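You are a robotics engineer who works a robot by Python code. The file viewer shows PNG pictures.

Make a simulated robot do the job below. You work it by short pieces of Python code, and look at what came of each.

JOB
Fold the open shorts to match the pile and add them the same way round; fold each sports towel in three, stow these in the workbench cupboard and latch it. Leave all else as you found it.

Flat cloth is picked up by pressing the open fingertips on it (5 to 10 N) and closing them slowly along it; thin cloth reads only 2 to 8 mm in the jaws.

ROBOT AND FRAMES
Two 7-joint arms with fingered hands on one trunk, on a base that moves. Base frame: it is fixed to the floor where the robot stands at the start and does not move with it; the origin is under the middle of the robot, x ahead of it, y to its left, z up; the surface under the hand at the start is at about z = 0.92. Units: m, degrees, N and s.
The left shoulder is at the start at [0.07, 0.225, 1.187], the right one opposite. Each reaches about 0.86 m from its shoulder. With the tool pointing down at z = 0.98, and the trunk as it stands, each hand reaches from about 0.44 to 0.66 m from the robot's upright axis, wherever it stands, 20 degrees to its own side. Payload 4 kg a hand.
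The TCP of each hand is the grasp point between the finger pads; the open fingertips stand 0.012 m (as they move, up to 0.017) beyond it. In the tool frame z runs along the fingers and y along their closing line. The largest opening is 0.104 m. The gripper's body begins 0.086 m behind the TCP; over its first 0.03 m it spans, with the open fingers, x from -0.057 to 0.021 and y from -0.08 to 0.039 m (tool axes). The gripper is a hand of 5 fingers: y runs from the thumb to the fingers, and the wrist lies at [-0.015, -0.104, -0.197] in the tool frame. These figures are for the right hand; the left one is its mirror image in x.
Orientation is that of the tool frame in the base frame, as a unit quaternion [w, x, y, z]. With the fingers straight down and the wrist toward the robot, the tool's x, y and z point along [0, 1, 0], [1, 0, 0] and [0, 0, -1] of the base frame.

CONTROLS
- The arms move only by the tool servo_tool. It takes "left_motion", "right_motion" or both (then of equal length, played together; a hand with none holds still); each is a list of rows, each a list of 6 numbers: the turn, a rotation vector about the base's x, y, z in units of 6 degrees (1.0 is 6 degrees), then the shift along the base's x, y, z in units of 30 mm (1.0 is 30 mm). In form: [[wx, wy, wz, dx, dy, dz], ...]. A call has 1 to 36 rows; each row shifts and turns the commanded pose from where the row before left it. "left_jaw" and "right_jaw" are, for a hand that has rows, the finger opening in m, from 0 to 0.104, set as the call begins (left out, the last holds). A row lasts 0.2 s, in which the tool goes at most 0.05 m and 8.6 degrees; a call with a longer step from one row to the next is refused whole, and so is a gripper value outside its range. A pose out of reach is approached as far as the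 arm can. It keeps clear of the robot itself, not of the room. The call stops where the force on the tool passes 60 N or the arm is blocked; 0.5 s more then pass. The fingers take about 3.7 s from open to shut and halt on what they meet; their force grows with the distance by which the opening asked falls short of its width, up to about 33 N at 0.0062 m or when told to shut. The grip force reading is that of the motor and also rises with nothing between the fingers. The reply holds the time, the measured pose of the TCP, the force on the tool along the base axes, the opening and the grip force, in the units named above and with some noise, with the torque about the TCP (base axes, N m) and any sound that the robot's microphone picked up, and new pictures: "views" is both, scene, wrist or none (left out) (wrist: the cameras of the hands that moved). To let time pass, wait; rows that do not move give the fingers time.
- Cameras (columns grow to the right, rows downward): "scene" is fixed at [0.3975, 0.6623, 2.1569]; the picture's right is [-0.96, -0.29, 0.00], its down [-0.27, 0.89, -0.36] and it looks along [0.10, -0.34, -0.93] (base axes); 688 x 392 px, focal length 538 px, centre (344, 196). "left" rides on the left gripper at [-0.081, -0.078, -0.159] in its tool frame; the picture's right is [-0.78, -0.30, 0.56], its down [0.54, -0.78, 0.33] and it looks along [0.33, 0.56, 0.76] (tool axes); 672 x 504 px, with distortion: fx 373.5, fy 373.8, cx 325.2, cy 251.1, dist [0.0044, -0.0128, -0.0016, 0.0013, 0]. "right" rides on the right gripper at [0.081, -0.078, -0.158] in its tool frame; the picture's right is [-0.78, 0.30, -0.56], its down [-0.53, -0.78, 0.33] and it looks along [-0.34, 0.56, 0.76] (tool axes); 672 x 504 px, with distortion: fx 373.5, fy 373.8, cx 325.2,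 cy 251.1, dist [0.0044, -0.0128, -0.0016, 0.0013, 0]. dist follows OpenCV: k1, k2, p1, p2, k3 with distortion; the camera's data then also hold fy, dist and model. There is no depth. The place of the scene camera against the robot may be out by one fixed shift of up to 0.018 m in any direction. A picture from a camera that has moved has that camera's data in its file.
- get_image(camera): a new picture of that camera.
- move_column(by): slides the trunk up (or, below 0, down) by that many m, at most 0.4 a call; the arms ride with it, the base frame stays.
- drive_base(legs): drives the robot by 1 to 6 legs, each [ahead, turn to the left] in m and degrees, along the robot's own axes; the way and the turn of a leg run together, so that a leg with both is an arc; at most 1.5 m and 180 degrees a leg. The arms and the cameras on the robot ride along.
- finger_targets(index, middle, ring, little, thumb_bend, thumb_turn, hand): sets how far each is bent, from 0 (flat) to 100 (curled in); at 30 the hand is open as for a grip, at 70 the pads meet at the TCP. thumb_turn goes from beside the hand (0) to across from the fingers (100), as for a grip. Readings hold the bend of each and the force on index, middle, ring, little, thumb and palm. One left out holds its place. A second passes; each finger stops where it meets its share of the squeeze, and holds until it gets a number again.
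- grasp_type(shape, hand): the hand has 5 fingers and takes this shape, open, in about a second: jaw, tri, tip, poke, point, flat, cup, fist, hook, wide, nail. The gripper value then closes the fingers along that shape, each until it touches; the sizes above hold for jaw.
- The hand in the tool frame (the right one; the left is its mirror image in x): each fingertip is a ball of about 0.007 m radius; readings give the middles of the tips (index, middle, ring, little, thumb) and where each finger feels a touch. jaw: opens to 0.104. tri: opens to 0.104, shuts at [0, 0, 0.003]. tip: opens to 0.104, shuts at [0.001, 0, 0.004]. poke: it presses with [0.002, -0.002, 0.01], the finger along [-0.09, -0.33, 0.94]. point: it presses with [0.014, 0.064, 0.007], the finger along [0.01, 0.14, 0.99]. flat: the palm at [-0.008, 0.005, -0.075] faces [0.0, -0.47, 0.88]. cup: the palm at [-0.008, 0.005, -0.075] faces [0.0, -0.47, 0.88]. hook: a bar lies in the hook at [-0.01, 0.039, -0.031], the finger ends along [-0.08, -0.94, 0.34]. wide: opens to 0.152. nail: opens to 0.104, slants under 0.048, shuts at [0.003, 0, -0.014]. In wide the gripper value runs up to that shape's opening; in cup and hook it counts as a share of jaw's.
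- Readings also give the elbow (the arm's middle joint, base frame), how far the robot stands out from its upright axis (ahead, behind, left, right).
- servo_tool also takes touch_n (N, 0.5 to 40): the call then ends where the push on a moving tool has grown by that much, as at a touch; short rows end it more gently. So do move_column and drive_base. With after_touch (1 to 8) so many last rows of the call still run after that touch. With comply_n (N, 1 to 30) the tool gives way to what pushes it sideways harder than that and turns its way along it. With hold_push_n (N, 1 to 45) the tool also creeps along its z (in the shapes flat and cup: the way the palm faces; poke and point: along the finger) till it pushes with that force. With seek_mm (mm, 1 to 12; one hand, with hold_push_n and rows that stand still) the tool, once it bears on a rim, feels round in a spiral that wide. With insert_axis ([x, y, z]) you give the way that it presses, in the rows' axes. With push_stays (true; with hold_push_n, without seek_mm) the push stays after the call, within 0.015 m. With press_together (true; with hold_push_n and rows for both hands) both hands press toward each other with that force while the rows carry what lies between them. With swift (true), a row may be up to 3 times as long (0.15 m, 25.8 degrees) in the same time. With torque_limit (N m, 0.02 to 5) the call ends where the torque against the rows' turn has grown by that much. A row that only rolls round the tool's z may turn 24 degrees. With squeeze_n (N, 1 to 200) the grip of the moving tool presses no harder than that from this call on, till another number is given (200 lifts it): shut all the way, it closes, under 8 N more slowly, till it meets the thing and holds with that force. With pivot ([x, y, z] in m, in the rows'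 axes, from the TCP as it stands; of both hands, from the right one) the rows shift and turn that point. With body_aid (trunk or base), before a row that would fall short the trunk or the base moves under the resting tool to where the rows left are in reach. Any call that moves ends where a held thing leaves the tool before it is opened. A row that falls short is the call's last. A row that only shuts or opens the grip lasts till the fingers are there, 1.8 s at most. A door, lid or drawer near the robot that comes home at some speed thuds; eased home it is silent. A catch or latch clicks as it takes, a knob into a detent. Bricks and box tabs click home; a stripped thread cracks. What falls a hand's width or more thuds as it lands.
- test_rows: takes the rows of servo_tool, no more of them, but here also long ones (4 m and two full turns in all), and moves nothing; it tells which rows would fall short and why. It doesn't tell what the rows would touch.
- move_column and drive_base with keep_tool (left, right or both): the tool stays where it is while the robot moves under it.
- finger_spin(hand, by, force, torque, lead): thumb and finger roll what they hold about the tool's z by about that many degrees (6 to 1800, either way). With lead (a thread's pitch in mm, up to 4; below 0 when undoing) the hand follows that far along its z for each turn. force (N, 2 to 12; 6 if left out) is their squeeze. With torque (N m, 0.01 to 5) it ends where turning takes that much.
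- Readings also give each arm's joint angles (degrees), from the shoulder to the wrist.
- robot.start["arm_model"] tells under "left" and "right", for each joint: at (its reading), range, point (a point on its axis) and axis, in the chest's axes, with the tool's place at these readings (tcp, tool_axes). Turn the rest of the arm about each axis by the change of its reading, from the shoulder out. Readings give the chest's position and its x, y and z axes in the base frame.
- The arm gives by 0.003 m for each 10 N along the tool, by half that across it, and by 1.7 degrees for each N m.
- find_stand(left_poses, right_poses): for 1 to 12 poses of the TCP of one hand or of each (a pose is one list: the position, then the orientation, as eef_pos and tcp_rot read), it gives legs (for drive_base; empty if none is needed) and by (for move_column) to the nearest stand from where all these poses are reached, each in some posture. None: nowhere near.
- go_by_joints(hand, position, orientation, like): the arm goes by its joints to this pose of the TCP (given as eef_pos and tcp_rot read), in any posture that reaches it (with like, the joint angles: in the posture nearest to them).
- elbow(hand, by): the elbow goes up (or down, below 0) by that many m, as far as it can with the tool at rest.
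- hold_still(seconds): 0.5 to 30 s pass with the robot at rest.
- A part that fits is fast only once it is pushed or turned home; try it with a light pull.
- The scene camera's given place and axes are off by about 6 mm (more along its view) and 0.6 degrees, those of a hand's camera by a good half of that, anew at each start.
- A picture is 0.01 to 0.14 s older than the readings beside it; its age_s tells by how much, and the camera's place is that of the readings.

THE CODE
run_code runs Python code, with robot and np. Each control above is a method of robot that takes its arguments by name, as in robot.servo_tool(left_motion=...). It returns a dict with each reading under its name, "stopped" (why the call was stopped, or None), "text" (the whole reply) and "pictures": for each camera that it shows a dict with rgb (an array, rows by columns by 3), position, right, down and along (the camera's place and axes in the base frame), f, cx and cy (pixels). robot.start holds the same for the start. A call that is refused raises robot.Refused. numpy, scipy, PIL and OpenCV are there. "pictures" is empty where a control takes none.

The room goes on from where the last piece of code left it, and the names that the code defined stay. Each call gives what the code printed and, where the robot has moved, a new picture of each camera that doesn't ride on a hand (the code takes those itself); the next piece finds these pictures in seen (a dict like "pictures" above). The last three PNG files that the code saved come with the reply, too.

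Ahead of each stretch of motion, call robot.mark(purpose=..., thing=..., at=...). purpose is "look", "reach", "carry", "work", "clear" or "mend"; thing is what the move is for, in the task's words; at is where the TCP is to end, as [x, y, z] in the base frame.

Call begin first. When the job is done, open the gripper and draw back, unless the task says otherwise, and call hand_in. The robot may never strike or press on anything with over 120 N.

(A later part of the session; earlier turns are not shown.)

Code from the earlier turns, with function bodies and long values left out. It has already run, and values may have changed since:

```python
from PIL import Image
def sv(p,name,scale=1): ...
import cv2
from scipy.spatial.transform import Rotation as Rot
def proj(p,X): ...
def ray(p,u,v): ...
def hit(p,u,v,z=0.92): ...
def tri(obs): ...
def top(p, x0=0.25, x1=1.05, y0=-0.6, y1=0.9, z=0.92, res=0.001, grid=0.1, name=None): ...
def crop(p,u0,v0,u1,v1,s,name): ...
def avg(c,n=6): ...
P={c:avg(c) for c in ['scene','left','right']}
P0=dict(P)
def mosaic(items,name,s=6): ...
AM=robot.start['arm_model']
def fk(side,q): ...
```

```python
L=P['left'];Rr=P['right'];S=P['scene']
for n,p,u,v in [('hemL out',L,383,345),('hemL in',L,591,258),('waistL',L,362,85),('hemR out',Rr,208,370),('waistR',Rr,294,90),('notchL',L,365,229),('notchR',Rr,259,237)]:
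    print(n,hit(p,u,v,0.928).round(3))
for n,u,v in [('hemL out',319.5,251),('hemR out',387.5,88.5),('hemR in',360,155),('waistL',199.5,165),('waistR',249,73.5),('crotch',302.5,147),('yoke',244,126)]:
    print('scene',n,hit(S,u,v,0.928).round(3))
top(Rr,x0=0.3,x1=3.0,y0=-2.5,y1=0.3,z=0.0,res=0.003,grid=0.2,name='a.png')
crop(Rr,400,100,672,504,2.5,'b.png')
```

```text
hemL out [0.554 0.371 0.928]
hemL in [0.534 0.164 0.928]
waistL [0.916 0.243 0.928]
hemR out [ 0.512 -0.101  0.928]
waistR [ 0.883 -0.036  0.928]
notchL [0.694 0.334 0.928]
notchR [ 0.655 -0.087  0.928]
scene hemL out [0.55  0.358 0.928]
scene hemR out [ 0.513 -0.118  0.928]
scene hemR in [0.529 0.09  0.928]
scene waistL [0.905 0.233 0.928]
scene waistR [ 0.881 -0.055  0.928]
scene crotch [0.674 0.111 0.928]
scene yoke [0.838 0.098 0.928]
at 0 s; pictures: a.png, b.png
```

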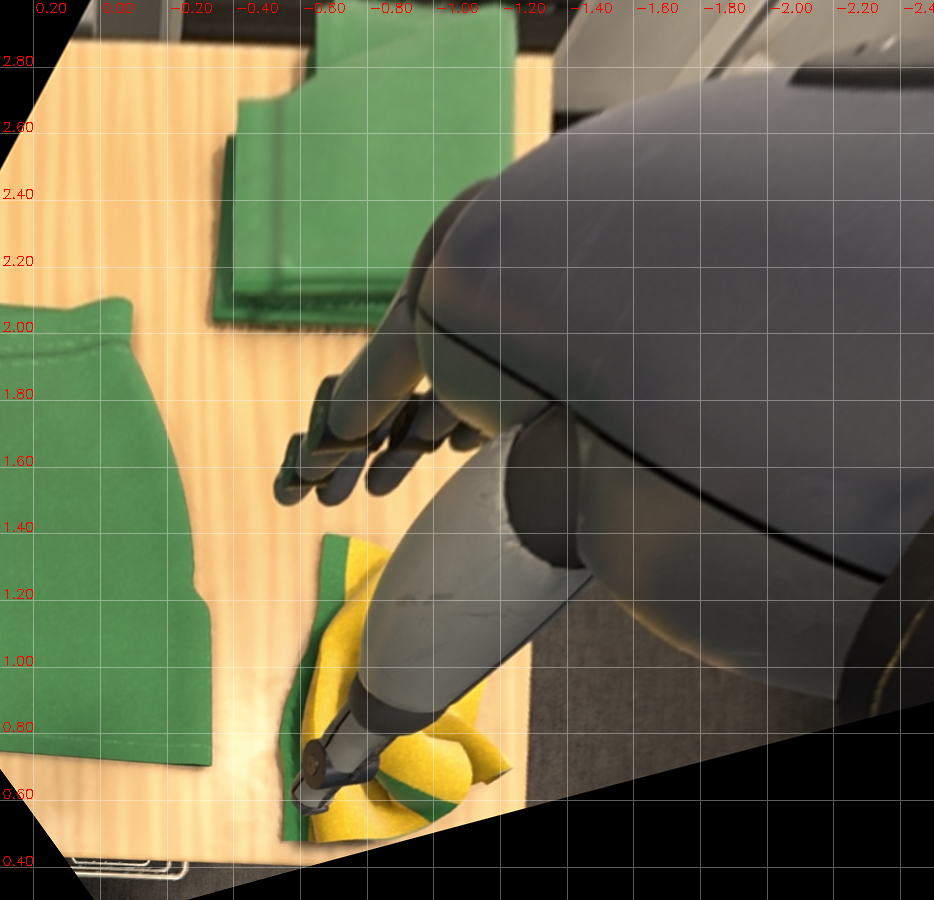

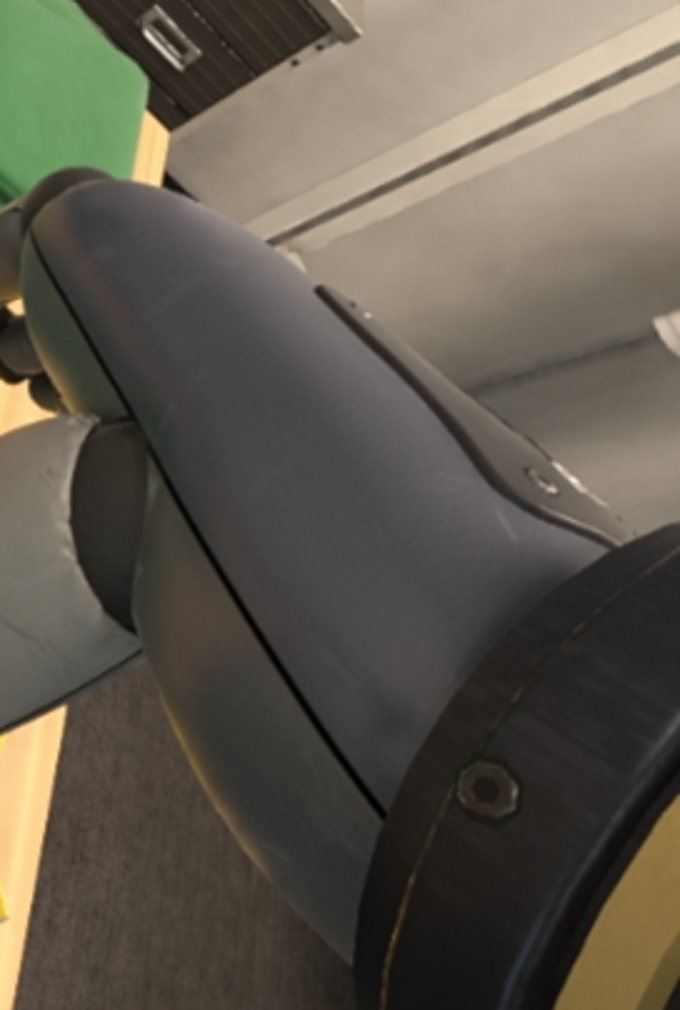

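```python
from scipy.optimize import least_squares
from scipy.spatial.transform import Slerp
from scipy.interpolate import PchipInterpolator
R0=np.array([[0,1,0],[1,0,0],[0,0,-1.]])
def rz(a): return Rot.from_euler('z',a,degrees=True).as_matrix()
def ry(a): return Rot.from_euler('y',a,degrees=True).as_matrix()
def rx(a): return Rot.from_euler('x',a,degrees=True).as_matrix()
def ori(yaw,pitch=0,roll=0):
    # yaw: heading of thumb->fingers; pitch>0: fingers point ahead (along that heading); roll>0: fingers lean to the left of it
    return rz(yaw)@rx(roll)@ry(-pitch)@R0
def q2R(q): return Rot.from_quat([q[1],q[2],q[3],q[0]]).as_matrix()
def R2q(R):
    q=Rot.from_matrix(R).as_quat(); return [float(q[3]),float(q[0]),float(q[1]),float(q[2])]
WR={'left':np.array([0.015,-0.1044,-0.1972]),'right':np.array([-0.015,-0.1044,-0.1972])}
def ik_all(side,p,R,base,n=72):
    # base=(x,y,heading,chest z); analytic, scanning the elbow circle; returns list of (margin,q,elbow,wrist)
    bx,by,h,cz=base; B=rz(h); o=np.array([bx,by,cz])
    pl=B.T@(np.array(p)-o); Rl=B.T@R
    sg=1 if side=='left' else -1
    sh=np.array([0.07,0.225*sg,0]); w=pl+Rl@WR[side]; d=w-sh; D=np.linalg.norm(d)
    l1,l2=0.3306,0.3106; a1=np.arctan2(0.02,0.33); a2=np.arctan2(0.02,0.31)
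    if D>l1+l2-0.002 or D<0.1: return []
    q4=np.pi-np.arccos((l1*l1+l2*l2-D*D)/(2*l1*l2))+a1+a2
    e0=np.array([0.02,0,-0.33]); R4=Rot.from_rotvec([0,-q4,0]).as_matrix(); w0=e0+R4@np.array([-0.02,0,-0.31])
    Ra=Rot.align_vectors([d/D],[w0/np.linalg.norm(w0)])[0]
    Rs=(Rot.from_rotvec(np.outer(np.linspace(0,2*np.pi,n,endpoint=False),d/D))*Ra)
    T0=np.array([[0,0.8,-0.6],[1,0,0],[0,-0.6,-0.8]])
    rng=np.array(AM[side]['range']); out=[]
    import warnings
    with warnings.catch_warnings():
        warnings.simplefilter('ignore')
        E=Rs.as_euler('YXZ',degrees=True); M=Rs.as_matrix()
        Wm=np.transpose(M@R4,(0,2,1))@Rl@T0.T; U,_,Vt=np.linalg.svd(Wm); W=Rot.from_matrix(U@Vt).as_euler('ZYZ',degrees=True)
    wrap=lambda a:(a+180)%360-180
    for i in range(n):
        for e in (E[i],np.array([E[i][0]+180,180-E[i][1],E[i][2]+180])):
            for wv in (W[i],np.array([W[i][0]+180,-W[i][1],W[i][2]+180])):
                q=wrap(np.array([-e[0],sg*e[1],sg*e[2],np.degrees(q4),sg*wv[0],-wv[1],sg*wv[2]]))
                m=np.min(np.minimum(q-rng[:,0],rng[:,1]-q))
                if m>0: out.append((m,q,B@(sh+M[i]@e0)+o,B@w+o))
    return out
for s in ['left','right']:
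    r=ik_all(s,robot.start[s+'_eef_pos'],q2R(robot.start[s+'_tcp_rot']),(0,0,0,1.1868),360)
    b=min(r,key=lambda x:np.abs(x[1]-AM[s]['at']).max()); print(b[1].round(1),b[2].round(3),AM[s]['at'])
ST=dict(robot.start)
```

```text
[ 76.3  63.3 -42.7 114.7  71.4 -98.3  41. ] [0.229 0.514 1.163] [76.87, 63.56, -43.37, 114.67, 71.64, -97.89, 41.14]
[  88.7   33.9  -65.8  113.9 -118.3  102.4 -109.9] [ 0.354 -0.394  1.188] [88.67, 33.95, -65.81, 114.05, -118.55, 102.47, -109.85]
at 0 s; pictures: none, as the robot has not moved
```

```python
O_s=np.array([0.533,0.135,0]); ang=-5.0
U=rz(ang)@[1,0,0]; V=rz(ang)@[0,1,0]
def sp(s,t,z): return O_s+U*s+V*t+np.array([0,0,z])
def best(side,p,R,base,n=36):
    r=ik_all(side,p,R,base,n)
    r=[x for x in r if x[2][2]>1.02]
    if not r: return -1
    return max(x[0] for x in r)
def ext(side,p,R,base):
    bx,by,h,cz=base; sg=1 if side=='left' else -1
    return np.linalg.norm(np.array(p)+R@WR[side]-(np.array([bx,by,cz])+rz(h)@[0.07,0.225*sg,0]))
def foldposes(s,W,yaw,pe=30):
    sgn=1 if yaw<0 else -1
    return [(sp(s,-W+0.035,0.94),ori(yaw+ang)),(sp(s,0,0.94+0.8*W),ori(yaw+ang,sgn*pe/2)),(sp(s,W-0.02,0.96),ori(yaw+ang,sgn*pe))]
import itertools
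res=[]
for cfg,(far,yf,near,yn) in enumerate([('right',90,'left',-90),('right',90,'left',90),('left',-90,'right',-90),('left',-90,'right',90)]):
    rr=[]
    for h in ([0,15,30,45,60] if far=='right' else [0,-15,-30,-45,-60]):
        for by in np.arange(-0.2,0.5,0.1):
            for cz in [1.19,1.3,1.4]:
                base=(0.10+0.04*by,by,h,cz)
                ps=[(far,p,R) for p,R in foldposes(0.315,0.15,yf)]+[(near,p,R) for p,R in foldposes(0.04,0.232,yn)]
                e=max(ext(s,p,R,base) for s,p,R in ps)
                if e>0.635: continue
                m=min(best(s,p,R,base,24) for s,p,R in ps)
                rr.append((round(m,1),round(e,3),h,round(by,2),cz))
    print(cfg,sorted(rr,reverse=True)[:6])
```

```text
0 []
1 []
2 []
3 []
at 0 s; pictures: none, as the robot has not moved
```

```python
def ori2(yaw,pitch=0,lean=0):
    # pitch about the edge first, then lean about the bench-left axis V (lean>0: fingers point away from robot)
    return Rot.from_rotvec(-V*np.radians(lean)).as_matrix()@ori(yaw,pitch)
def foldposes(s,W,yaw,pe=30,l0=0,l1=0):
    sgn=1 if yaw<0 else -1
    return [(sp(s,-W+0.035,0.94),ori2(yaw+ang,0,l0)),(sp(s,0,0.94+0.8*W),ori2(yaw+ang,sgn*pe/2,(l0+l1)/2)),(sp(s,W-0.02,0.96),ori2(yaw+ang,sgn*pe,l1))]
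for cfg,(far,yf,near,yn) in enumerate([('right',90,'left',-90),('right',90,'left',90),('left',-90,'right',-90),('left',-90,'right',90)]):
  for lean in [15,25]:
    rr=[]
    for h in ([0,10,20,30,40] if far=='right' else [0,-10,-20,-30,-40]):
        for by in np.arange(-0.1,0.45,0.05):
            for cz in [1.19,1.25,1.32]:
                base=(0.11+0.04*by,by,h,cz)
                ps=[(far,p,R) for p,R in foldposes(0.315,0.15,yf,25,lean,lean)]+[(near,p,R) for p,R in foldposes(0.04,0.232,yn,25,0,0)]
                e=max(ext(s,p,R,base) for s,p,R in ps)
                if e>0.63: continue
                m=min(best(s,p,R,base,24) for s,p,R in ps)
                rr.append((round(float(m),1),round(float(e),3),h,round(float(by),2),cz))
    print(cfg,lean,sorted(rr,reverse=True)[:6])
```

```text
0 15 [(-1.0, 0.629, 30, 0.15, 1.25), (-1.0, 0.629, 30, 0.05, 1.19), (-1.0, 0.629, 10, 0.25, 1.25), (-1.0, 0.628, 20, 0.2, 1.25), (-1.0, 0.622, 10, 0.25, 1.19), (-1.0, 0.621, 30, 0.15, 1.19)]
0 25 [(6.7, 0.626, 10, 0.15, 1.19), (2.1, 0.611, 20, 0.1, 1.19), (1.6, 0.616, 20, 0.1, 1.25), (1.2, 0.623, 0, 0.25, 1.19), (0.1, 0.628, 0, 0.25, 1.25), (0.0, 0.629, 20, 0.1, 1.32)]
1 15 []
1 25 [(-1.0, 0.63, 40, -0.05, 1.25), (-1.0, 0.625, 40, -0.05, 1.19)]
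2 15 []
2 25 []
3 15 [(-1.0, 0.629, -40, 0.3, 1.25), (-1.0, 0.627, -40, 0.35, 1.25), (-1.0, 0.625, -40, 0.3, 1.19), (-1.0, 0.624, -30, 0.25, 1.25), (-1.0, 0.622, -20, 0.2, 1.19), (-1.0, 0.62, -30, 0.25, 1.19)]
3 25 [(-1.0, 0.629, -40, 0.3, 1.25), (-1.0, 0.626, -20, 0.25, 1.25), (-1.0, 0.625, -40, 0.3, 1.19), (-1.0, 0.624, -30, 0.25, 1.25), (-1.0, 0.622, -20, 0.2, 1.25), (-1.0, 0.62, -30, 0.25, 1.19)]
at 0 s; pictures: none, as the robot has not moved
```

```python
def show(side,p,R,base,n=72,zmin=1.02):
    r=ik_all(side,p,R,base,n); r=[x for x in r if x[2][2]>zmin]
    e=ext(side,p,R,base)
    if not r: print(side,np.round(p,3),'none ext %.3f'%e); return
    # by wrist branch
    for br in (1,-1):
        rb=[x for x in r if np.sign(x[1][5])==br]
        if rb:
            b=max(rb,key=lambda x:x[0]); print(side,np.round(p,3),'ext %.3f m %.0f'%(e,b[0]),b[1].round(0),'elb',b[2].round(2))
base=(0.115,0.12,20,1.22)
for p,R in foldposes(0.315,0.15,90,25,25,25): show('right',p,R,base)
for p,R in foldposes(0.04,0.232,-90,25,0,0): show('left',p,R,base)
print()
for p,R in foldposes(0.04,0.232,-60,25,10,10): show('left',p,R,base)
```

```text
right [ 0.837 -0.007  0.94 ] ext 0.511 m 57 [ 76.  63. -87.  82. -76.  39. 115.] elb [ 0.51 -0.28  1.18]
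right [ 0.837 -0.007  0.94 ] ext 0.511 m 62 [ 69.  63. -77.  82.  99. -42. -64.] elb [ 0.5  -0.28  1.16]
right [0.847 0.108 1.06 ] ext 0.523 m 33 [  71.   37.  -49.   78. -117.   80.  139.] elb [ 0.57 -0.15  1.14]
right [0.847 0.108 1.06 ] ext 0.523 m 54 [ 93.  44. -88.  78.  84. -61. -35.] elb [ 0.57 -0.18  1.24]
right [0.858 0.237 0.96 ] ext 0.602 m 28 [  73.   10.  -59.   47. -135.   74.  144.] elb [0.57 0.   1.14]
right [0.858 0.237 0.96 ] ext 0.602 m 36 [ 85.  13. -89.  47.  70. -64. -29.] elb [ 0.58 -0.01  1.19]
left [ 0.556 -0.065  0.94 ] none ext 0.578
left [0.573 0.132 1.126] ext 0.509 m 34 [ 98.  11. -88.  82. -45.  60. 128.] elb [0.39 0.51 1.27]
left [0.573 0.132 1.126] ext 0.509 m 33 [ 95.  10. -84.  82. 130. -62. -49.] elb [0.4  0.5  1.25]
left [0.591 0.343 0.96 ] ext 0.557 m 43 [  82.   29. -100.   66.  -26.   72.   82.] elb [0.33 0.59 1.18]
left [0.591 0.343 0.96 ] ext 0.557 m 33 [ 67.  28. -72.  66. 131. -80. -87.] elb [0.32 0.58 1.11]

left [ 0.556 -0.065  0.94 ] ext 0.509 m 5 [  69.  -18.  -89.   82. -130.   56. -164.] elb [0.41 0.34 1.11]
left [ 0.556 -0.065  0.94 ] ext 0.509 m 5 [ 69. -18. -89.  82.  50. -56.  16.] elb [0.41 0.34 1.11]
left [0.573 0.132 1.126] ext 0.407 m 23 [ 132.   11. -124.  108.  -17.    6.  131.] elb [0.32 0.48 1.43]
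left [0.573 0.132 1.126] ext 0.407 m 36 [ 73.  13. -60. 108.  72. -65.  -1.] elb [0.38 0.52 1.14]
left [0.591 0.343 0.96 ] ext 0.455 m 47 [ 41.  38. -44.  97. -77.  54. 117.] elb [0.21 0.6  1.02]
left [0.591 0.343 0.96 ] ext 0.455 m 47 [ 41.  38. -44.  97. 103. -54. -63.] elb [0.21 0.6  1.02]
at 0 s; pictures: none, as the robot has not moved
```

```python
for base in [(0.115,0.05,20,1.2),(0.115,0.03,10,1.2)]:
    print(base)
    for p,R in foldposes(0.31,0.152,90,20,20,32): show('right',p,R,base)
    for p,R in foldposes(0.045,0.232,-80,25,10,5): show('left',p,R,base)
```

```text
(0.115, 0.05, 20, 1.2)
right [ 0.832 -0.009  0.94 ] ext 0.517 m 47 [  50.   44.  -35.   80. -107.   68.  125.] elb [ 0.52 -0.28  1.05]
right [ 0.832 -0.009  0.94 ] ext 0.517 m 64 [ 73.  54. -76.  80.  94. -49. -53.] elb [ 0.53 -0.31  1.14]
right [0.842 0.108 1.062] ext 0.535 m 31 [  71.   26.  -44.   74. -125.   83.  141.] elb [ 0.58 -0.16  1.12]
right [0.842 0.108 1.062] ext 0.535 m 55 [ 96.  36. -90.  74.  84. -60. -30.] elb [ 0.58 -0.21  1.23]
right [0.853 0.239 0.96 ] ext 0.606 m 23 [  75.    3.  -61.   45. -140.   67.  149.] elb [ 0.56 -0.03  1.12]
right [0.853 0.239 0.96 ] ext 0.606 m 29 [ 86.   6. -90.  45.  64. -58. -23.] elb [ 0.57 -0.04  1.17]
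left [ 0.561 -0.065  0.94 ] ext 0.497 m 13 [  64.  -10.  -75.   86. -115.   66.  159.] elb [0.4  0.32 1.06]
left [ 0.561 -0.065  0.94 ] ext 0.497 m 15 [ 77.  -8. -88.  86.  77. -53. -15.] elb [0.42 0.33 1.13]
left [0.578 0.131 1.126] ext 0.464 m 46 [109.  25. -99.  95. -39.  46. 126.] elb [0.34 0.5  1.3 ]
left [0.578 0.131 1.126] ext 0.464 m 46 [ 90.  23. -74.  95. 115. -61. -40.] elb [0.36 0.5  1.2 ]
left [0.596 0.342 0.96 ] ext 0.546 m 47 [  84.   40. -100.   70.  -24.   67.   80.] elb [0.29 0.56 1.17]
left [0.596 0.342 0.96 ] ext 0.546 m 36 [ 63.  37. -62.  70. 128. -78. -86.] elb [0.27 0.54 1.08]
(0.115, 0.03, 10, 1.2)
right [ 0.832 -0.009  0.94 ] ext 0.555 m 49 [ 87.  35. -98.  67. -71.  42. 122.] elb [ 0.53 -0.3   1.18]
right [ 0.832 -0.009  0.94 ] ext 0.555 m 58 [ 80.  35. -85.  67.  99. -47. -56.] elb [ 0.53 -0.3   1.15]
right [0.842 0.108 1.062] ext 0.582 m 33 [  83.   11.  -61.   57. -115.   72.  139.] elb [ 0.55 -0.17  1.17]
right [0.842 0.108 1.062] ext 0.582 m 37 [ 97.  14. -91.  57.  89. -58. -38.] elb [ 0.55 -0.19  1.24]
right [0.853 0.239 0.96 ] none ext 0.659
left [ 0.561 -0.065  0.94 ] ext 0.451 m 14 [ 118.   -8. -132.   98.  -53.    7.  158.] elb [0.44 0.26 1.34]
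left [ 0.561 -0.065  0.94 ] ext 0.451 m 31 [ 78.   8. -89.  98.  72. -52.  -7.] elb [0.46 0.34 1.13]
left [0.578 0.131 1.126] ext 0.424 m 40 [109.  42. -98. 104. -46.  47. 132.] elb [0.35 0.51 1.28]
left [0.578 0.131 1.126] ext 0.424 m 40 [ 76.  35. -54. 104. 105. -72. -32.] elb [0.38 0.49 1.14]
left [0.596 0.342 0.96 ] ext 0.521 m 48 [ 80.  58. -94.  79. -27.  67.  81.] elb [0.28 0.56 1.16]
left [0.596 0.342 0.96 ] ext 0.521 m 35 [ 50.  51. -46.  79. 126. -80. -84.] elb [0.27 0.54 1.07]
at 0 s; pictures: none, as the robot has not moved
```

```python
SOFF=np.array([0.001,0.015,0.0])
def fixS(p):
    p=dict(p); p['position']=p['position']+SOFF; return p
S=fixS(P['scene'])
mosaic([(S,410,125,25),(Rr,115,455,25),(S,338,335,25),(L,345,480,24)][:3],'a.png',8)
print(tri([(S,417.5,118),(Rr,125,473)]))
print(tri([(S,343.5,334),(L,350,493)]))
print(tri([(S,367,280),(L,524,436)]))
for z in (0.2,0.3,0.4): print(z,hit(S,433,245,z).round(3),hit(S,574,262,z).round(3))
```

```text
(array([ 0.41824904, -0.09819508,  0.82732316]), [3.403023465781977e-05, 3.403023465780244e-05])
(array([0.44369556, 0.52696952, 0.82525174]), [0.0016527013843483358, 0.0016527013843484005])
(array([0.43328274, 0.33602011, 0.60776622]), [0.001218206995722825, 0.001218206995723])
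0.2 [0.24  0.046 0.2  ] [-0.277 -0.042  0.2  ]
0.3 [0.248 0.078 0.3  ] [-0.243 -0.005  0.3  ]
0.4 [0.256 0.111 0.4  ] [-0.208  0.031  0.4  ]
at 0 s; pictures: a.png
```

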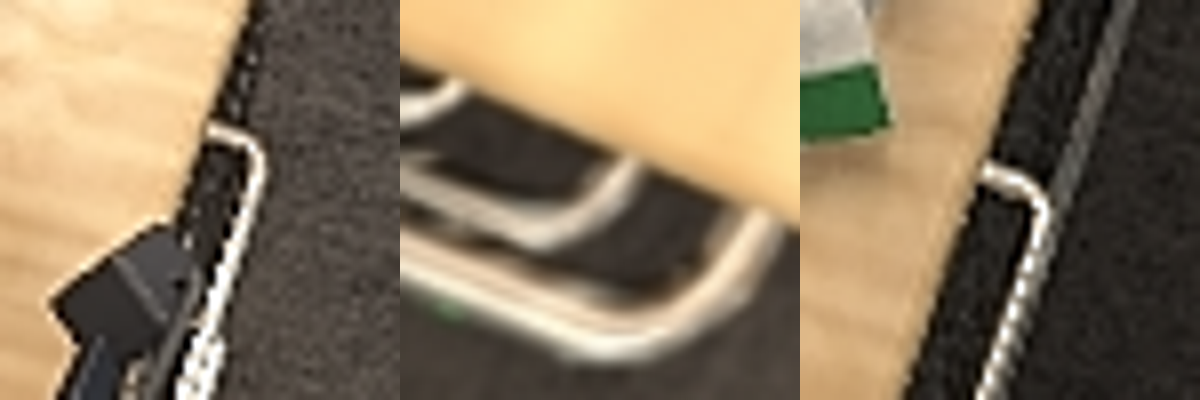

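```python
LOG=[]
def upd(r,pr=True):
    global ST
    ST={**ST,**{k:v for k,v in r.items() if k not in('text','pictures')}}
    LOG.append(r.get('text',''))
    if pr: status()
    return r
def ypr(R):
    z=R[:,2]; y=R[:,1]
    return 'z=%s y=%s'%(np.round(z,2),np.round(y,2))
def status():
    print('t',ST['time'],'stopped:',ST['stopped'],'base',ST['robot x, y, heading'],'chest z',ST['chest position'][2])
    for s in('left','right'):
        print(' ',s,ST[s+'_eef_pos'],ypr(q2R(ST[s+'_tcp_rot'])),'F',ST[s+'_contact_force'],'open',ST[s+'_opening'],'gf',ST[s+'_finger_force'],'ff',ST[s+'_finger forces'],'q',np.round(ST[s+'_joint angles']).astype(int).tolist(),'elb',ST[s+'_elbow'])
def cur(s): return np.array(ST[s+'_eef_pos'],float),q2R(ST[s+'_tcp_rot'])
def curbase(): return (*ST['robot x, y, heading'],ST['chest position'][2])
def dense(wps,m=400,smooth=True):
    ps=np.array([w[0] for w in wps],float); Rs=Rot.from_matrix(np.array([w[1] for w in wps]))
    k=np.arange(len(wps)); u=np.linspace(0,len(wps)-1,m)
    if smooth and len(wps)>2: Pp=PchipInterpolator(k,ps)(u)
    else: Pp=np.stack([np.interp(u,k,ps[:,i]) for i in range(3)],1)
    return Pp,Slerp(k,Rs)(u)
def plan(paths,v=0.03,w=7.0,ease=True,n=None,smooth=True):
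    # paths: {side:[(p,R),...]} same number of waypoints; starts at the measured pose
    D={s:dense([cur(s)]+list(wp),smooth=smooth) for s,wp in paths.items()}
    cost=np.max([np.maximum(np.linalg.norm(np.diff(Pp,axis=0),axis=1)/v,np.degrees((Rq[1:]*Rq[:-1].inv()).magnitude())/w) for Pp,Rq in D.values()],0)+1e-7
    c=np.concatenate([[0],np.cumsum(cost)]); tot=c[-1]
    if n is None: n=max(1,int(np.ceil(tot))+(2 if ease and tot>2 else 0))
    st=np.ones(n)
    if ease and n>=5: st[0]=st[-1]=0.35; st[1]=st[-2]=0.75
    tt=np.concatenate([[0],np.cumsum(st)])/st.sum()*tot
    idx=np.interp(tt,c,np.arange(len(c))); out={}
    for s,(Pp,Rq) in D.items():
        pp=np.stack([np.interp(idx,np.arange(len(c)),Pp[:,i]) for i in range(3)],1); rr=Slerp(np.arange(len(c)),Rq)(np.clip(idx,0,len(c)-1))
        out[s+'_motion']=np.hstack([np.degrees((rr[1:]*rr[:-1].inv()).as_rotvec())/6,np.diff(pp,axis=0)/0.03]).round(5).tolist()
    return out
def test(paths,**kw):
    m=plan(paths,**kw); r=robot.test_rows(**m); print(len(list(m.values())[0]),'rows:',r['text'][:900]); return r
def go(paths,v=0.03,w=7.0,n=None,ease=True,smooth=True,pr=True,tail=0,**kw):
    m=plan(paths,v=v,w=w,n=n,ease=ease,smooth=smooth)
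    for k in m: m[k]=m[k]+[[0]*6]*tail
    N=len(list(m.values())[0])
    for i in range(0,N,36):
        r=upd(robot.servo_tool(**{k:x[i:i+36] for k,x in m.items()},**kw),False)
        if r['stopped']: break
    if pr: status()
    return r
def pics(cs=('scene','left','right'),n=1):
    global P
    for c in cs:
        p=avg(c,n); P[c]=fixS(p) if c=='scene' else p
    return P
robot.mark(purpose='reach',thing='open shorts',at=[0.83,-0.01,0.94])
r=upd(robot.drive_base(legs=[[0.02,24],[0.103,-4]]))
print(r['text'][:400])
pics(); sv(P['left'],'l.png'); sv(P['right'],'r.png')
```

```text
t 2.8 stopped: None base [0.1166, 0.0431, 20.7] chest z 1.1867
  left [0.4816, 0.5133, 1.1421] z=[-0. -0. -1.] y=[ 0.94  0.35 -0.  ] F [-1.4, 0.4, 0.8] open 0.1036 gf 0.1 ff [0.0, 0.0, 0.0, 0.1, 0.0, 0.1] q [77, 64, -43, 115, 72, -98, 41] elb [0.148, 0.606, 1.165]
  right [0.6386, 0.1351, 1.1076] z=[-0. -0. -1.] y=[ 0.94  0.35 -0.  ] F [-0.1, -0.9, 3.2] open 0.1036 gf 0.1 ff [0.0, 0.0, 0.0, 0.1, 0.1, 0.1] q [89, 34, -66, 114, -119, 102, -110] elb [0.585, -0.201, 1.189]
time: 2.8
left_eef_pos: [0.4816, 0.5133, 1.1421]
left_tcp_rot: [-0.001, 0.57, 0.822, -0.001]
left_contact_force: [-1.4, 0.4, 0.8]
left_ft_torque: [-0.12, -0.26, 0.05]
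left_opening: 0.1036
left_finger_force: 0.1
left_shape: jaw
left_bend: [30.0, 30.0, 30.0, 30.0, 30.0, 97.0]
left_finger forces: [0.0, 0.0, 0.0, 0.1, 0.0, 0.1]
left_fingertips: [[-0.0058, 0.0583, 0.0022], [0.0102, 0.0586, 0.0042], [0.
at 3 s; pictures: scene, l.png, r.png
```

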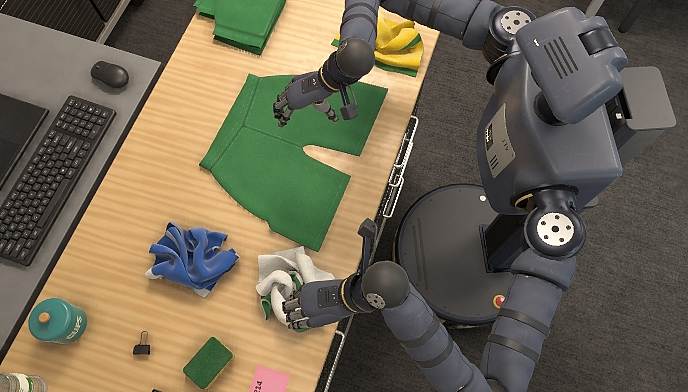

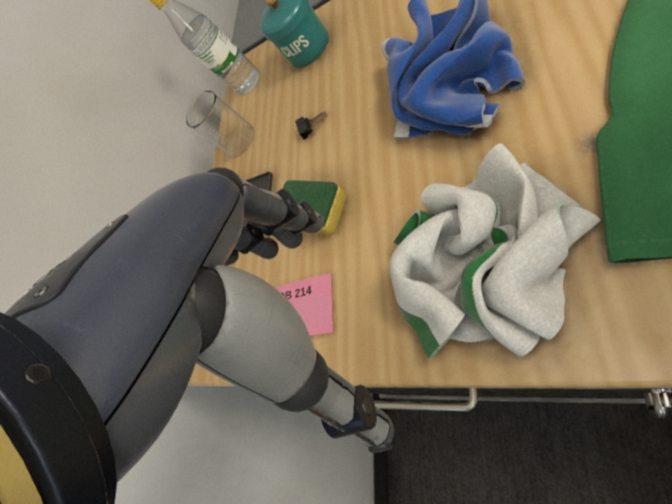

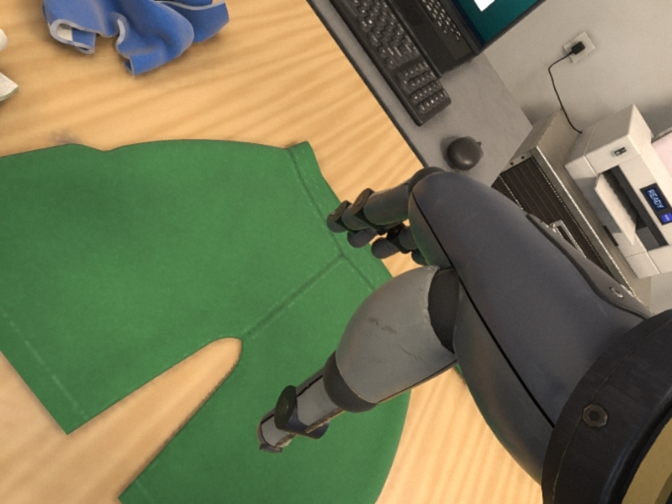

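```python
P1=dict(P)
def green(rgb):
    a=rgb.astype(float); return (a[...,1]>a[...,0]*1.25)&(a[...,1]>a[...,2]*1.15)
def samp(p,X):
    uv=np.nan_to_num(proj(p,X),nan=-10).astype(np.float32)
    return cv2.remap(p['rgb'],uv[...,0].reshape(1,-1),uv[...,1].reshape(1,-1),cv2.INTER_LINEAR)[0]
for s in [0.02,0.045,0.1,0.2,0.28,0.31,0.33,0.35]:
    ts=np.arange(-0.26,0.26,0.001); X=np.array([sp(s,t,0.928) for t in ts]); o=[]
    for p in (fixS(P0['scene']),P0['right'],P0['left'],P1['right']):
        g=green(samp(p,X)); o.append((round(ts[g].min(),3),round(ts[g].max(),3)) if g.any() else None)
    print(s,[tuple(map(float,x)) if x else None for x in o])
RR0=ori2(90+ang,0,18); pR=sp(0.315,-0.146+0.036,1.0)
show('right',pR,RR0,curbase())
RL0=ori2(-85+ang,0,8); pL=sp(0.04,-0.233+0.036,1.0)
show('left',pL,RL0,curbase())
test({'left':[((cur('left')[0]+pL)/2+[0,0,0.03],ori2(-40,0,4)),(pL,RL0)]},v=0.04);
```

```text
0.02 [(-0.236, 0.24), (-0.234, -0.035), (-0.046, 0.236), (-0.055, 0.149)]
0.045 [(-0.233, 0.238), (-0.231, -0.024), (-0.061, 0.234), (-0.084, 0.195)]
0.1 [(-0.227, 0.234), (-0.226, 0.036), (-0.096, 0.228), (-0.148, 0.232)]
0.2 [(-0.2, 0.207), (-0.198, 0.088), (-0.153, 0.202), (-0.196, 0.206)]
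0.28 [(-0.172, 0.177), (-0.167, 0.052), (-0.098, 0.171), (-0.053, 0.176)]
0.31 [(-0.156, 0.162), (-0.15, 0.039), (-0.078, 0.156), (-0.053, 0.161)]
0.33 [(-0.144, 0.15), (-0.14, 0.03), (-0.065, 0.145), (-0.054, 0.151)]
0.35 [(-0.143, 0.146), (-0.14, 0.022), (-0.052, 0.143), (-0.057, 0.15)]
right [ 0.837 -0.002  1.   ] ext 0.522 m 44 [  99.   53. -103.   78.  -68.   47.  127.] elb [ 0.55 -0.31  1.22]
right [ 0.837 -0.002  1.   ] ext 0.522 m 60 [ 89.  54. -87.  78. 103. -54. -51.] elb [ 0.55 -0.31  1.18]
left [ 0.556 -0.065  1.   ] ext 0.500 m 15 [ 95.  -8. -94.  85. -78.  48. 156.] elb [0.43 0.33 1.22]
left [ 0.556 -0.065  1.   ] ext 0.500 m 15 [ 92.  -8. -90.  85.  98. -52. -23.] elb [0.43 0.33 1.2 ]
19 rows: left hand would fall short: row 17, 18, 19 (row 17: the arm would meet the other arm; short by 0.038 m and 6.0 degrees; another posture of the arm reaches the last pose; with body_aid the robot looks for a place from which the rows are in reach)
left fingertips at the last pose, as now bent (base frame): [[0.548, -0.124, 0.998], [0.565, -0.125, 1.0], [0.581, -0.126, 1.006], [0.593, -0.122, 1.027], [0.554, -0.007, 0.998]]
at 3 s; pictures: scene
```

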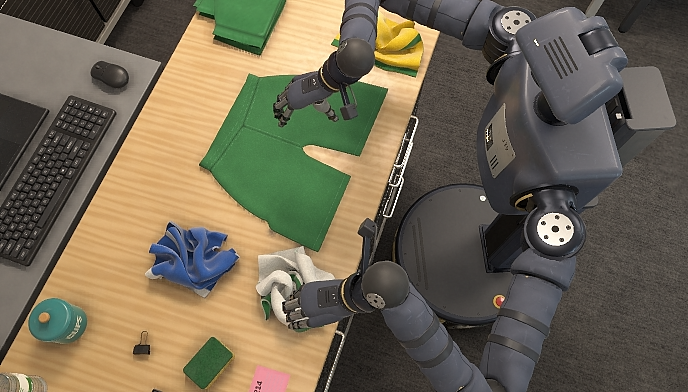

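```python
pR=sp(0.315,-0.148+0.036,1.02)
robot.mark(purpose='reach',thing='open shorts, waist corner',at=sp(0.315,-0.112,0.94).tolist())
r=upd(robot.go_by_joints(hand='right',position=pR.tolist(),orientation=R2q(RR0),like=[89,54,-87,78,103,-54,-51]))
pL=sp(0.04,-0.233+0.036,0.985)
test({'left':[((cur('left')[0]+pL)/2+[0,0,0.03],ori2(-40,0,4)),(pL,RL0)]},v=0.04);
pics(); sv(P['right'],'r.png')
```

```text
t 8.3 stopped: None base [0.1164, 0.043, 20.7] chest z 1.1865
  left [0.4792, 0.5124, 1.1433] z=[-0. -0. -1.] y=[ 0.94  0.35 -0.  ] F [-0.5, 0.2, 1.4] open 0.1036 gf 0.1 ff [0.0, 0.1, 0.0, 0.1, 0.0, 0.1] q [77, 64, -43, 115, 72, -98, 41] elb [0.148, 0.605, 1.164]
  right [0.8369, -0.0041, 1.0201] z=[ 0.31 -0.02 -0.95] y=[0.09 1.   0.  ] F [0.9, -0.8, 2.8] open 0.104 gf 0.0 ff [0.0, 0.1, 0.0, 0.0, 0.1, 0.0] q [87, 54, -81, 78, 101, -58, -50] elb [0.547, -0.306, 1.18]
19 rows: every row is in reach
left fingertips at the last pose, as now bent (base frame): [[0.55, -0.123, 0.982], [0.567, -0.124, 0.984], [0.583, -0.125, 0.99], [0.596, -0.122, 1.011], [0.556, -0.006, 0.982]]
at 8 s; pictures: scene, r.png
```

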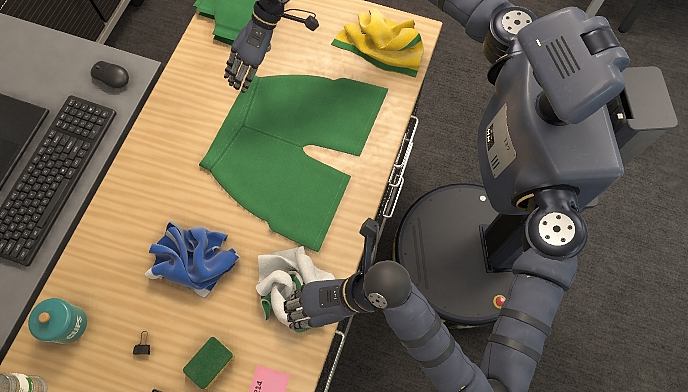

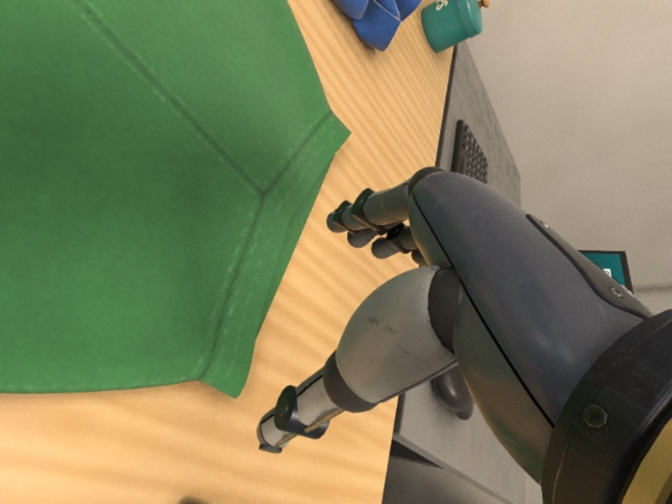

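```python
Pr2=P['right']; P2=dict(P)
print('waistR',tri([(Pr2,237,398),(P0['right'],294,91)]))
print('band R',tri([(Pr2,201,379),(P0['right'],286,102)]))
print('yoke',tri([(Pr2,263,193),(P0['right'],269/1.5,40/1.5),(P1['right'],343,256),(P0['left'],709/1.5,67/1.5)]))
pL=sp(0.04,-0.233+0.036,0.965); pR=sp(0.315,-0.148+0.036,0.965)
robot.mark(purpose='reach',thing='open shorts, right side seam',at=sp(0.04,-0.197,0.94).tolist())
c=cur('right')[0]
go({'left':[((cur('left')[0]+pL)/2+[0,0,0.03],ori2(-40,0,4)),(pL,RL0)],'right':[((c+pR)/2,RR0),(pR,RR0)]},v=0.04,left_jaw=0.05,right_jaw=0.05)
def tips(s):
    p,R=cur(s); return (np.array(ST[s+'_fingertips'])@R.T+p).round(4)
print(tips('left'),tips('right'),ST['right_fingertips'])
pics(); sv(P['left'],'l.png'); sv(P['right'],'r.png')
```

```text
waistR (array([ 0.8694676 , -0.03809995,  0.93581406]), [0.002142085662215757, 0.0021420856622157746])
band R (array([ 0.8346877 , -0.0368503 ,  0.94191015]), [0.0022817754603111726, 0.002281775460311205])
yoke (array([0.832315  , 0.10939009, 0.92982039]), [0.003269653371498599, 0.0008374198159968607, 0.004429529926808676, 0.0027308932110434348])
t 12.6 stopped: None base [0.1164, 0.043, 20.7] chest z 1.186
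  left [0.5553, -0.0649, 0.9651] z=[ 0.13 -0.02 -0.99] y=[-0.01 -1.    0.02] F [-0.9, 1.4, 0.4] open 0.0498 gf 0.1 ff [0.0, 0.0, 0.0, 0.1, 0.1, 0.0] q [79, -8, -83, 84, 85, -59, -24] elb [0.423, 0.327, 1.127]
  right [0.8378, -0.0046, 0.964] z=[ 0.31 -0.03 -0.95] y=[ 0.09  1.   -0.  ] F [0.7, 0.4, 2.8] open 0.0502 gf 0.0 ff [0.0, 0.0, 0.0, 0.0, 0.0, 0.0] q [81, 53, -82, 78, 99, -52, -52] elb [0.545, -0.306, 1.157]
[[ 0.5502 -0.0968  0.9612]
 [ 0.5664 -0.0968  0.9632]
 [ 0.5818 -0.098   0.9683]
 [ 0.5963 -0.0994  0.9833]
 [ 0.5559 -0.0322  0.9609]] [[ 0.8359  0.0278  0.9582]
 [ 0.8529  0.0267  0.9635]
 [ 0.8657  0.0267  0.9727]
 [ 0.877   0.0265  0.9892]
 [ 0.8359 -0.0378  0.9616]] [[0.0063, 0.0321, 0.0039], [-0.0116, 0.0325, 0.0042], [-0.0266, 0.0336, -0.0006], [-0.0424, 0.0343, -0.0127], [-0.0002, -0.0332, 0.0027]]
at 13 s; pictures: scene, l.png, r.png
```

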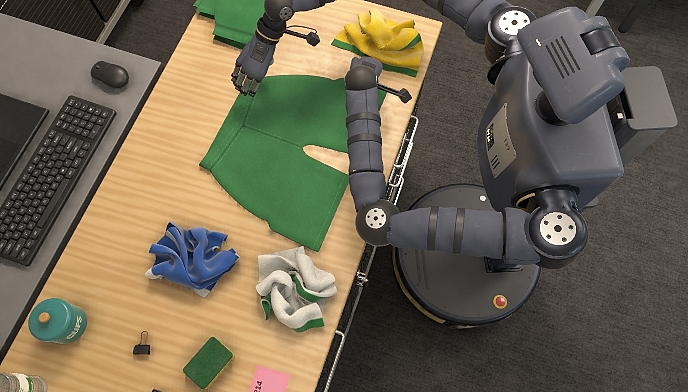

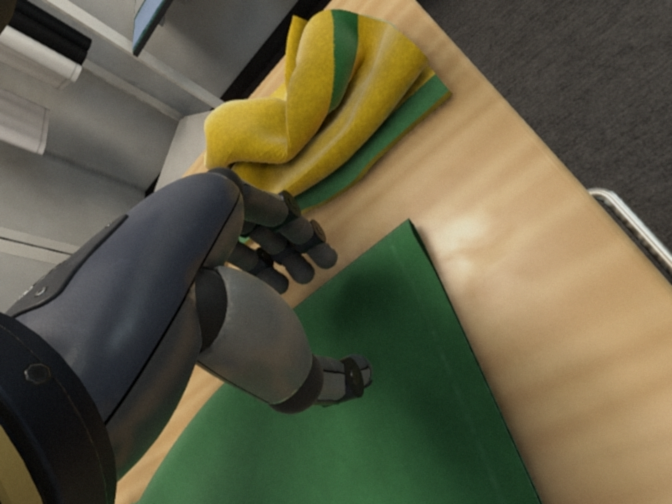

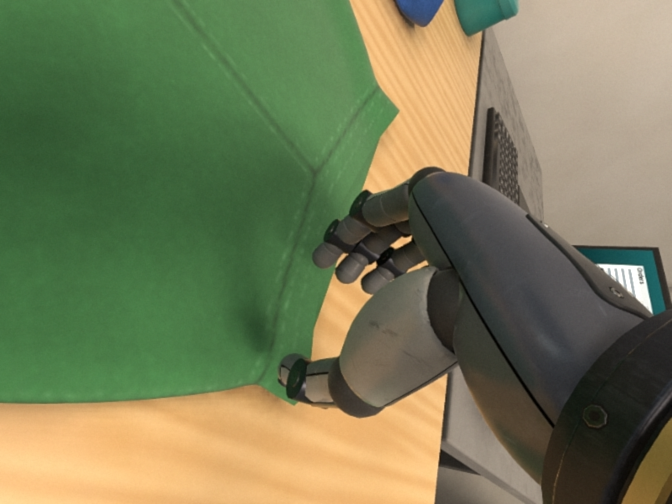

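```python
def topm(p,cx,cy,h=0.1,z=0.928,res=0.00033,marks=(),grid=0.02):
    im=top(p,cx-h,cx+h,cy-h,cy+h,z=z,res=res,grid=grid)
    for m in marks:
        cv2.circle(im,(int((cy+h-m[1])/res),int((cx+h-m[0])/res)),int(0.007/res),(255,0,0),1)
    return im
print('hemR',tri([(P['left'],408.5,219),(P0['right'],208,370)]))
Image.fromarray(np.hstack([topm(P['left'],0.56,-0.07,marks=tips('left')),topm(P['right'],0.83,0.0,z=0.932,marks=tips('right'))])).save('a.png')
```

```text
hemR (array([ 0.50393923, -0.09732993,  0.94418794]), [0.004803234591654046, 0.0048032345916542854])
at 13 s; pictures: a.png
```

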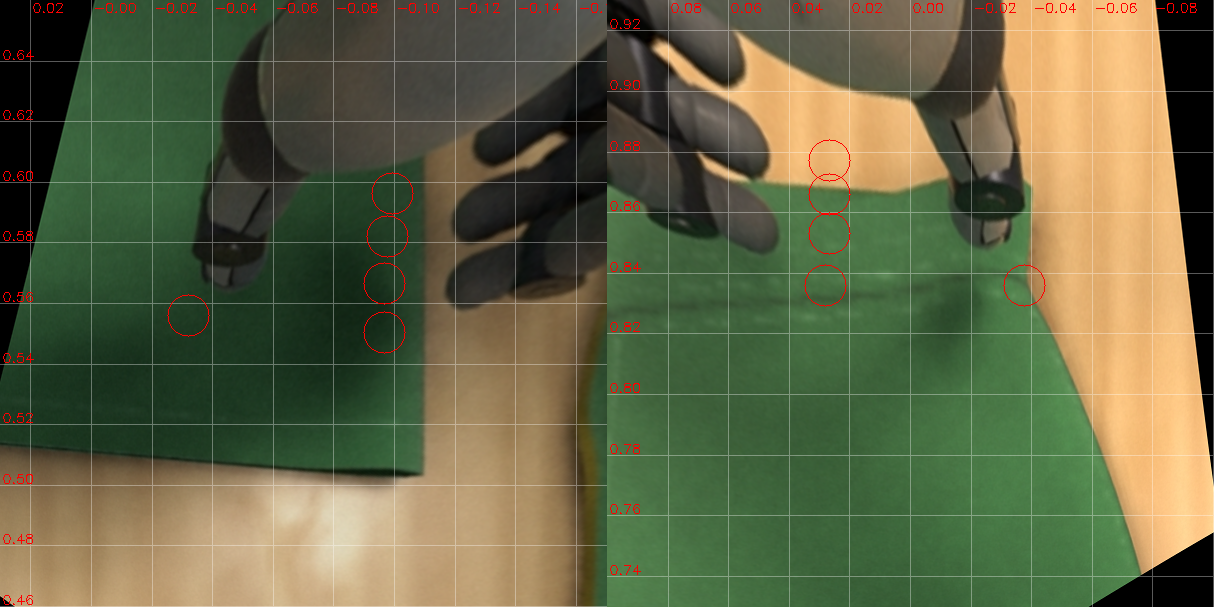

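```python
RR0=ori2(90+ang,3,17)
go({'left':[(np.array([0.552,-0.0655,0.948]),RL0)],'right':[(np.array([0.829,-0.002,0.948]),RR0)]},v=0.012,pr=False)
Z=[[0]*6]
r=upd(robot.servo_tool(left_motion=Z*6,right_motion=Z*6,hold_push_n=7))
print(tips('left'),tips('right'))
pics(('left','right')); Image.fromarray(np.hstack([P['left']['rgb'],P['right']['rgb']])).save('a.png')
```

```text
t 15.1 stopped: None base [0.1164, 0.043, 20.7] chest z 1.1861
  left [0.5537, -0.0654, 0.9398] z=[ 0.14 -0.02 -0.99] y=[ 0.   -1.    0.02] F [-1.5, 0.9, 1.7] open 0.0498 gf 0.1 ff [0.0, 0.0, 0.1, 0.0, 0.0, 0.0] q [79, -8, -88, 85, 85, -54, -23] elb [0.423, 0.33, 1.127]
  right [0.8311, -0.0013, 0.9404] z=[ 0.29  0.03 -0.96] y=[0.08 1.   0.05] F [0.1, -0.2, 2.2] open 0.0502 gf 0.1 ff [0.0, 0.1, 0.0, 0.0, 0.0, 0.0] q [78, 54, -82, 78, 104, -48, -56] elb [0.541, -0.31, 1.1469]
[[ 0.5489 -0.0974  0.9359]
 [ 0.565  -0.0972  0.938 ]
 [ 0.5804 -0.0983  0.9433]
 [ 0.5948 -0.0996  0.9584]
 [ 0.554  -0.0327  0.9356]] [[ 0.8287  0.0313  0.9364]
 [ 0.8458  0.0302  0.9414]
 [ 0.8588  0.0298  0.9504]
 [ 0.8704  0.0289  0.9666]
 [ 0.8296 -0.0343  0.9362]]
at 15 s; pictures: scene, a.png
```

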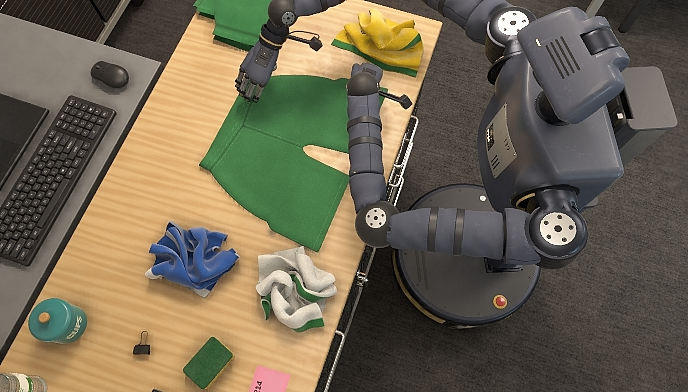

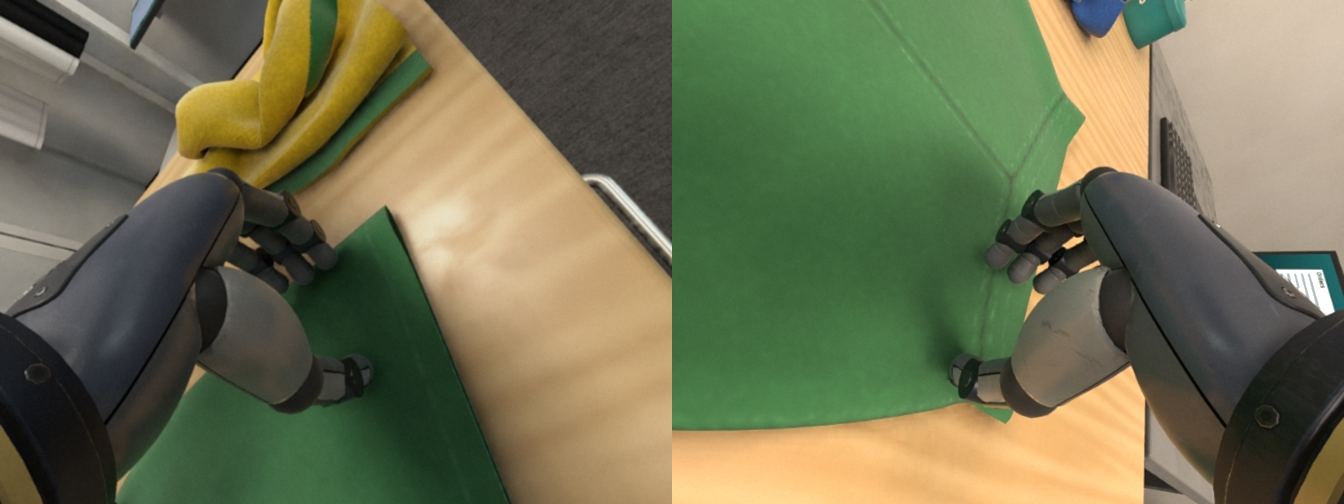

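```python
print(LOG[-1])
```

```text
time: 15.1
left_eef_pos: [0.5537, -0.0654, 0.9398]
left_tcp_rot: [0.008, 0.997, 0.002, 0.072]
left_contact_force: [-1.5, 0.9, 1.7]
left_mean force: [-1.17, 0.63, 1.35]
left_ft_torque: [0.01, -0.24, 0.27]
left_opening: 0.0498
left_finger_force: 0.1
left_shape: jaw
left_bend: [51.0, 51.0, 51.0, 51.0, 52.0, 100.0]
left_finger forces: [0.0, 0.0, 0.1, 0.0, 0.0, 0.0]
left_fingertips: [[-0.0055, 0.0319, 0.0037], [0.0108, 0.0318, 0.0039], [0.0268, 0.033, 0.0009], [0.0432, 0.0346, -0.012], [-0.0001, -0.0328, 0.0037]]
left_joint angles: [79.3, -7.9, -88.1, 84.6, 85.1, -54.1, -22.8]
left_elbow: [0.423, 0.33, 1.127]
right_eef_pos: [0.8311, -0.0013, 0.9404]
right_tcp_rot: [0.148, 0.041, 0.988, 0.019]
right_contact_force: [0.1, -0.2, 2.2]
right_mean force: [-0.57, 0.1, 1.68]
right_ft_torque: [-0.11, 0.02, 0.11]
right_opening: 0.0502
right_finger_force: 0.1
right_shape: jaw
right_bend: [51.0, 51.0, 50.0, 51.0, 50.0, 100.0]
right_finger forces: [0.0, 0.1, 0.0, 0.0, 0.0, 0.0]
right_fingertips: [[0.0063, 0.0321, 0.0039], [-0.0116, 0.0325, 0.0042], [-0.0266, 0.0336, -0.0006], [-0.0424, 0.0343, -0.0127], [-0.0002, -0.0332, 0.0027]]
right_joint angles: [78.4, 54.3, -82.2, 77.6, 103.9, -48.1, -55.7]
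right_elbow: [0.541, -0.31, 1.1469]
left joints allow a turn about the tool's z of: [40.0, -90.0]
right joints allow a turn about the tool's z of: [210.0, -120.0]
trunk travel left (down, up): [-0.682, 0.258]
robot x, y, heading: [0.1164, 0.043, 20.7]
stands out: [0.71, 0.27, 0.31, 0.55]
chest position: [0.1152, 0.0434, 1.1861]
chest axes: [[0.9362, 0.3514, -0.0002], [-0.3514, 0.9362, 0.0003], [0.0003, -0.0002, 1.0]]
at 15 s; pictures: none, as the robot has not moved
```

```python
r=upd(robot.servo_tool(left_motion=Z*9,right_motion=Z*9,hold_push_n=7))
print(tips('left'),tips('right'))
pics(('left','right')); Image.fromarray(np.hstack([P['left']['rgb'],P['right']['rgb']])).save('a.png')
```

```text
t 17.4 stopped: None base [0.1164, 0.043, 20.7] chest z 1.1862
  left [0.5539, -0.066, 0.9336] z=[ 0.14 -0.02 -0.99] y=[ 0.   -1.    0.02] F [-1.4, 2.0, 7.3] open 0.0495 gf 0.1 ff [0.0, 0.0, 0.1, 0.0, 0.0, 0.0] q [79, -8, -88, 84, 85, -54, -24] elb [0.422, 0.328, 1.123]
  right [0.8324, -0.0004, 0.9341] z=[ 0.3   0.02 -0.96] y=[0.07 1.   0.05] F [-0.8, -0.1, 6.0] open 0.0505 gf 0.1 ff [0.0, 0.1, 0.0, 0.1, 0.1, 0.1] q [78, 54, -82, 76, 104, -48, -56] elb [0.543, -0.307, 1.144]
[[ 0.5486 -0.0972  0.929 ]
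 [ 0.5652 -0.0978  0.9318]
 [ 0.5806 -0.0989  0.9371]
 [ 0.595  -0.1002  0.9522]
 [ 0.5539 -0.0332  0.9311]] [[ 0.8299  0.0322  0.93  ]
 [ 0.8471  0.0311  0.935 ]
 [ 0.86    0.0308  0.944 ]
 [ 0.8716  0.0299  0.9602]
 [ 0.8309 -0.0334  0.9301]]
at 17 s; pictures: scene, a.png
```

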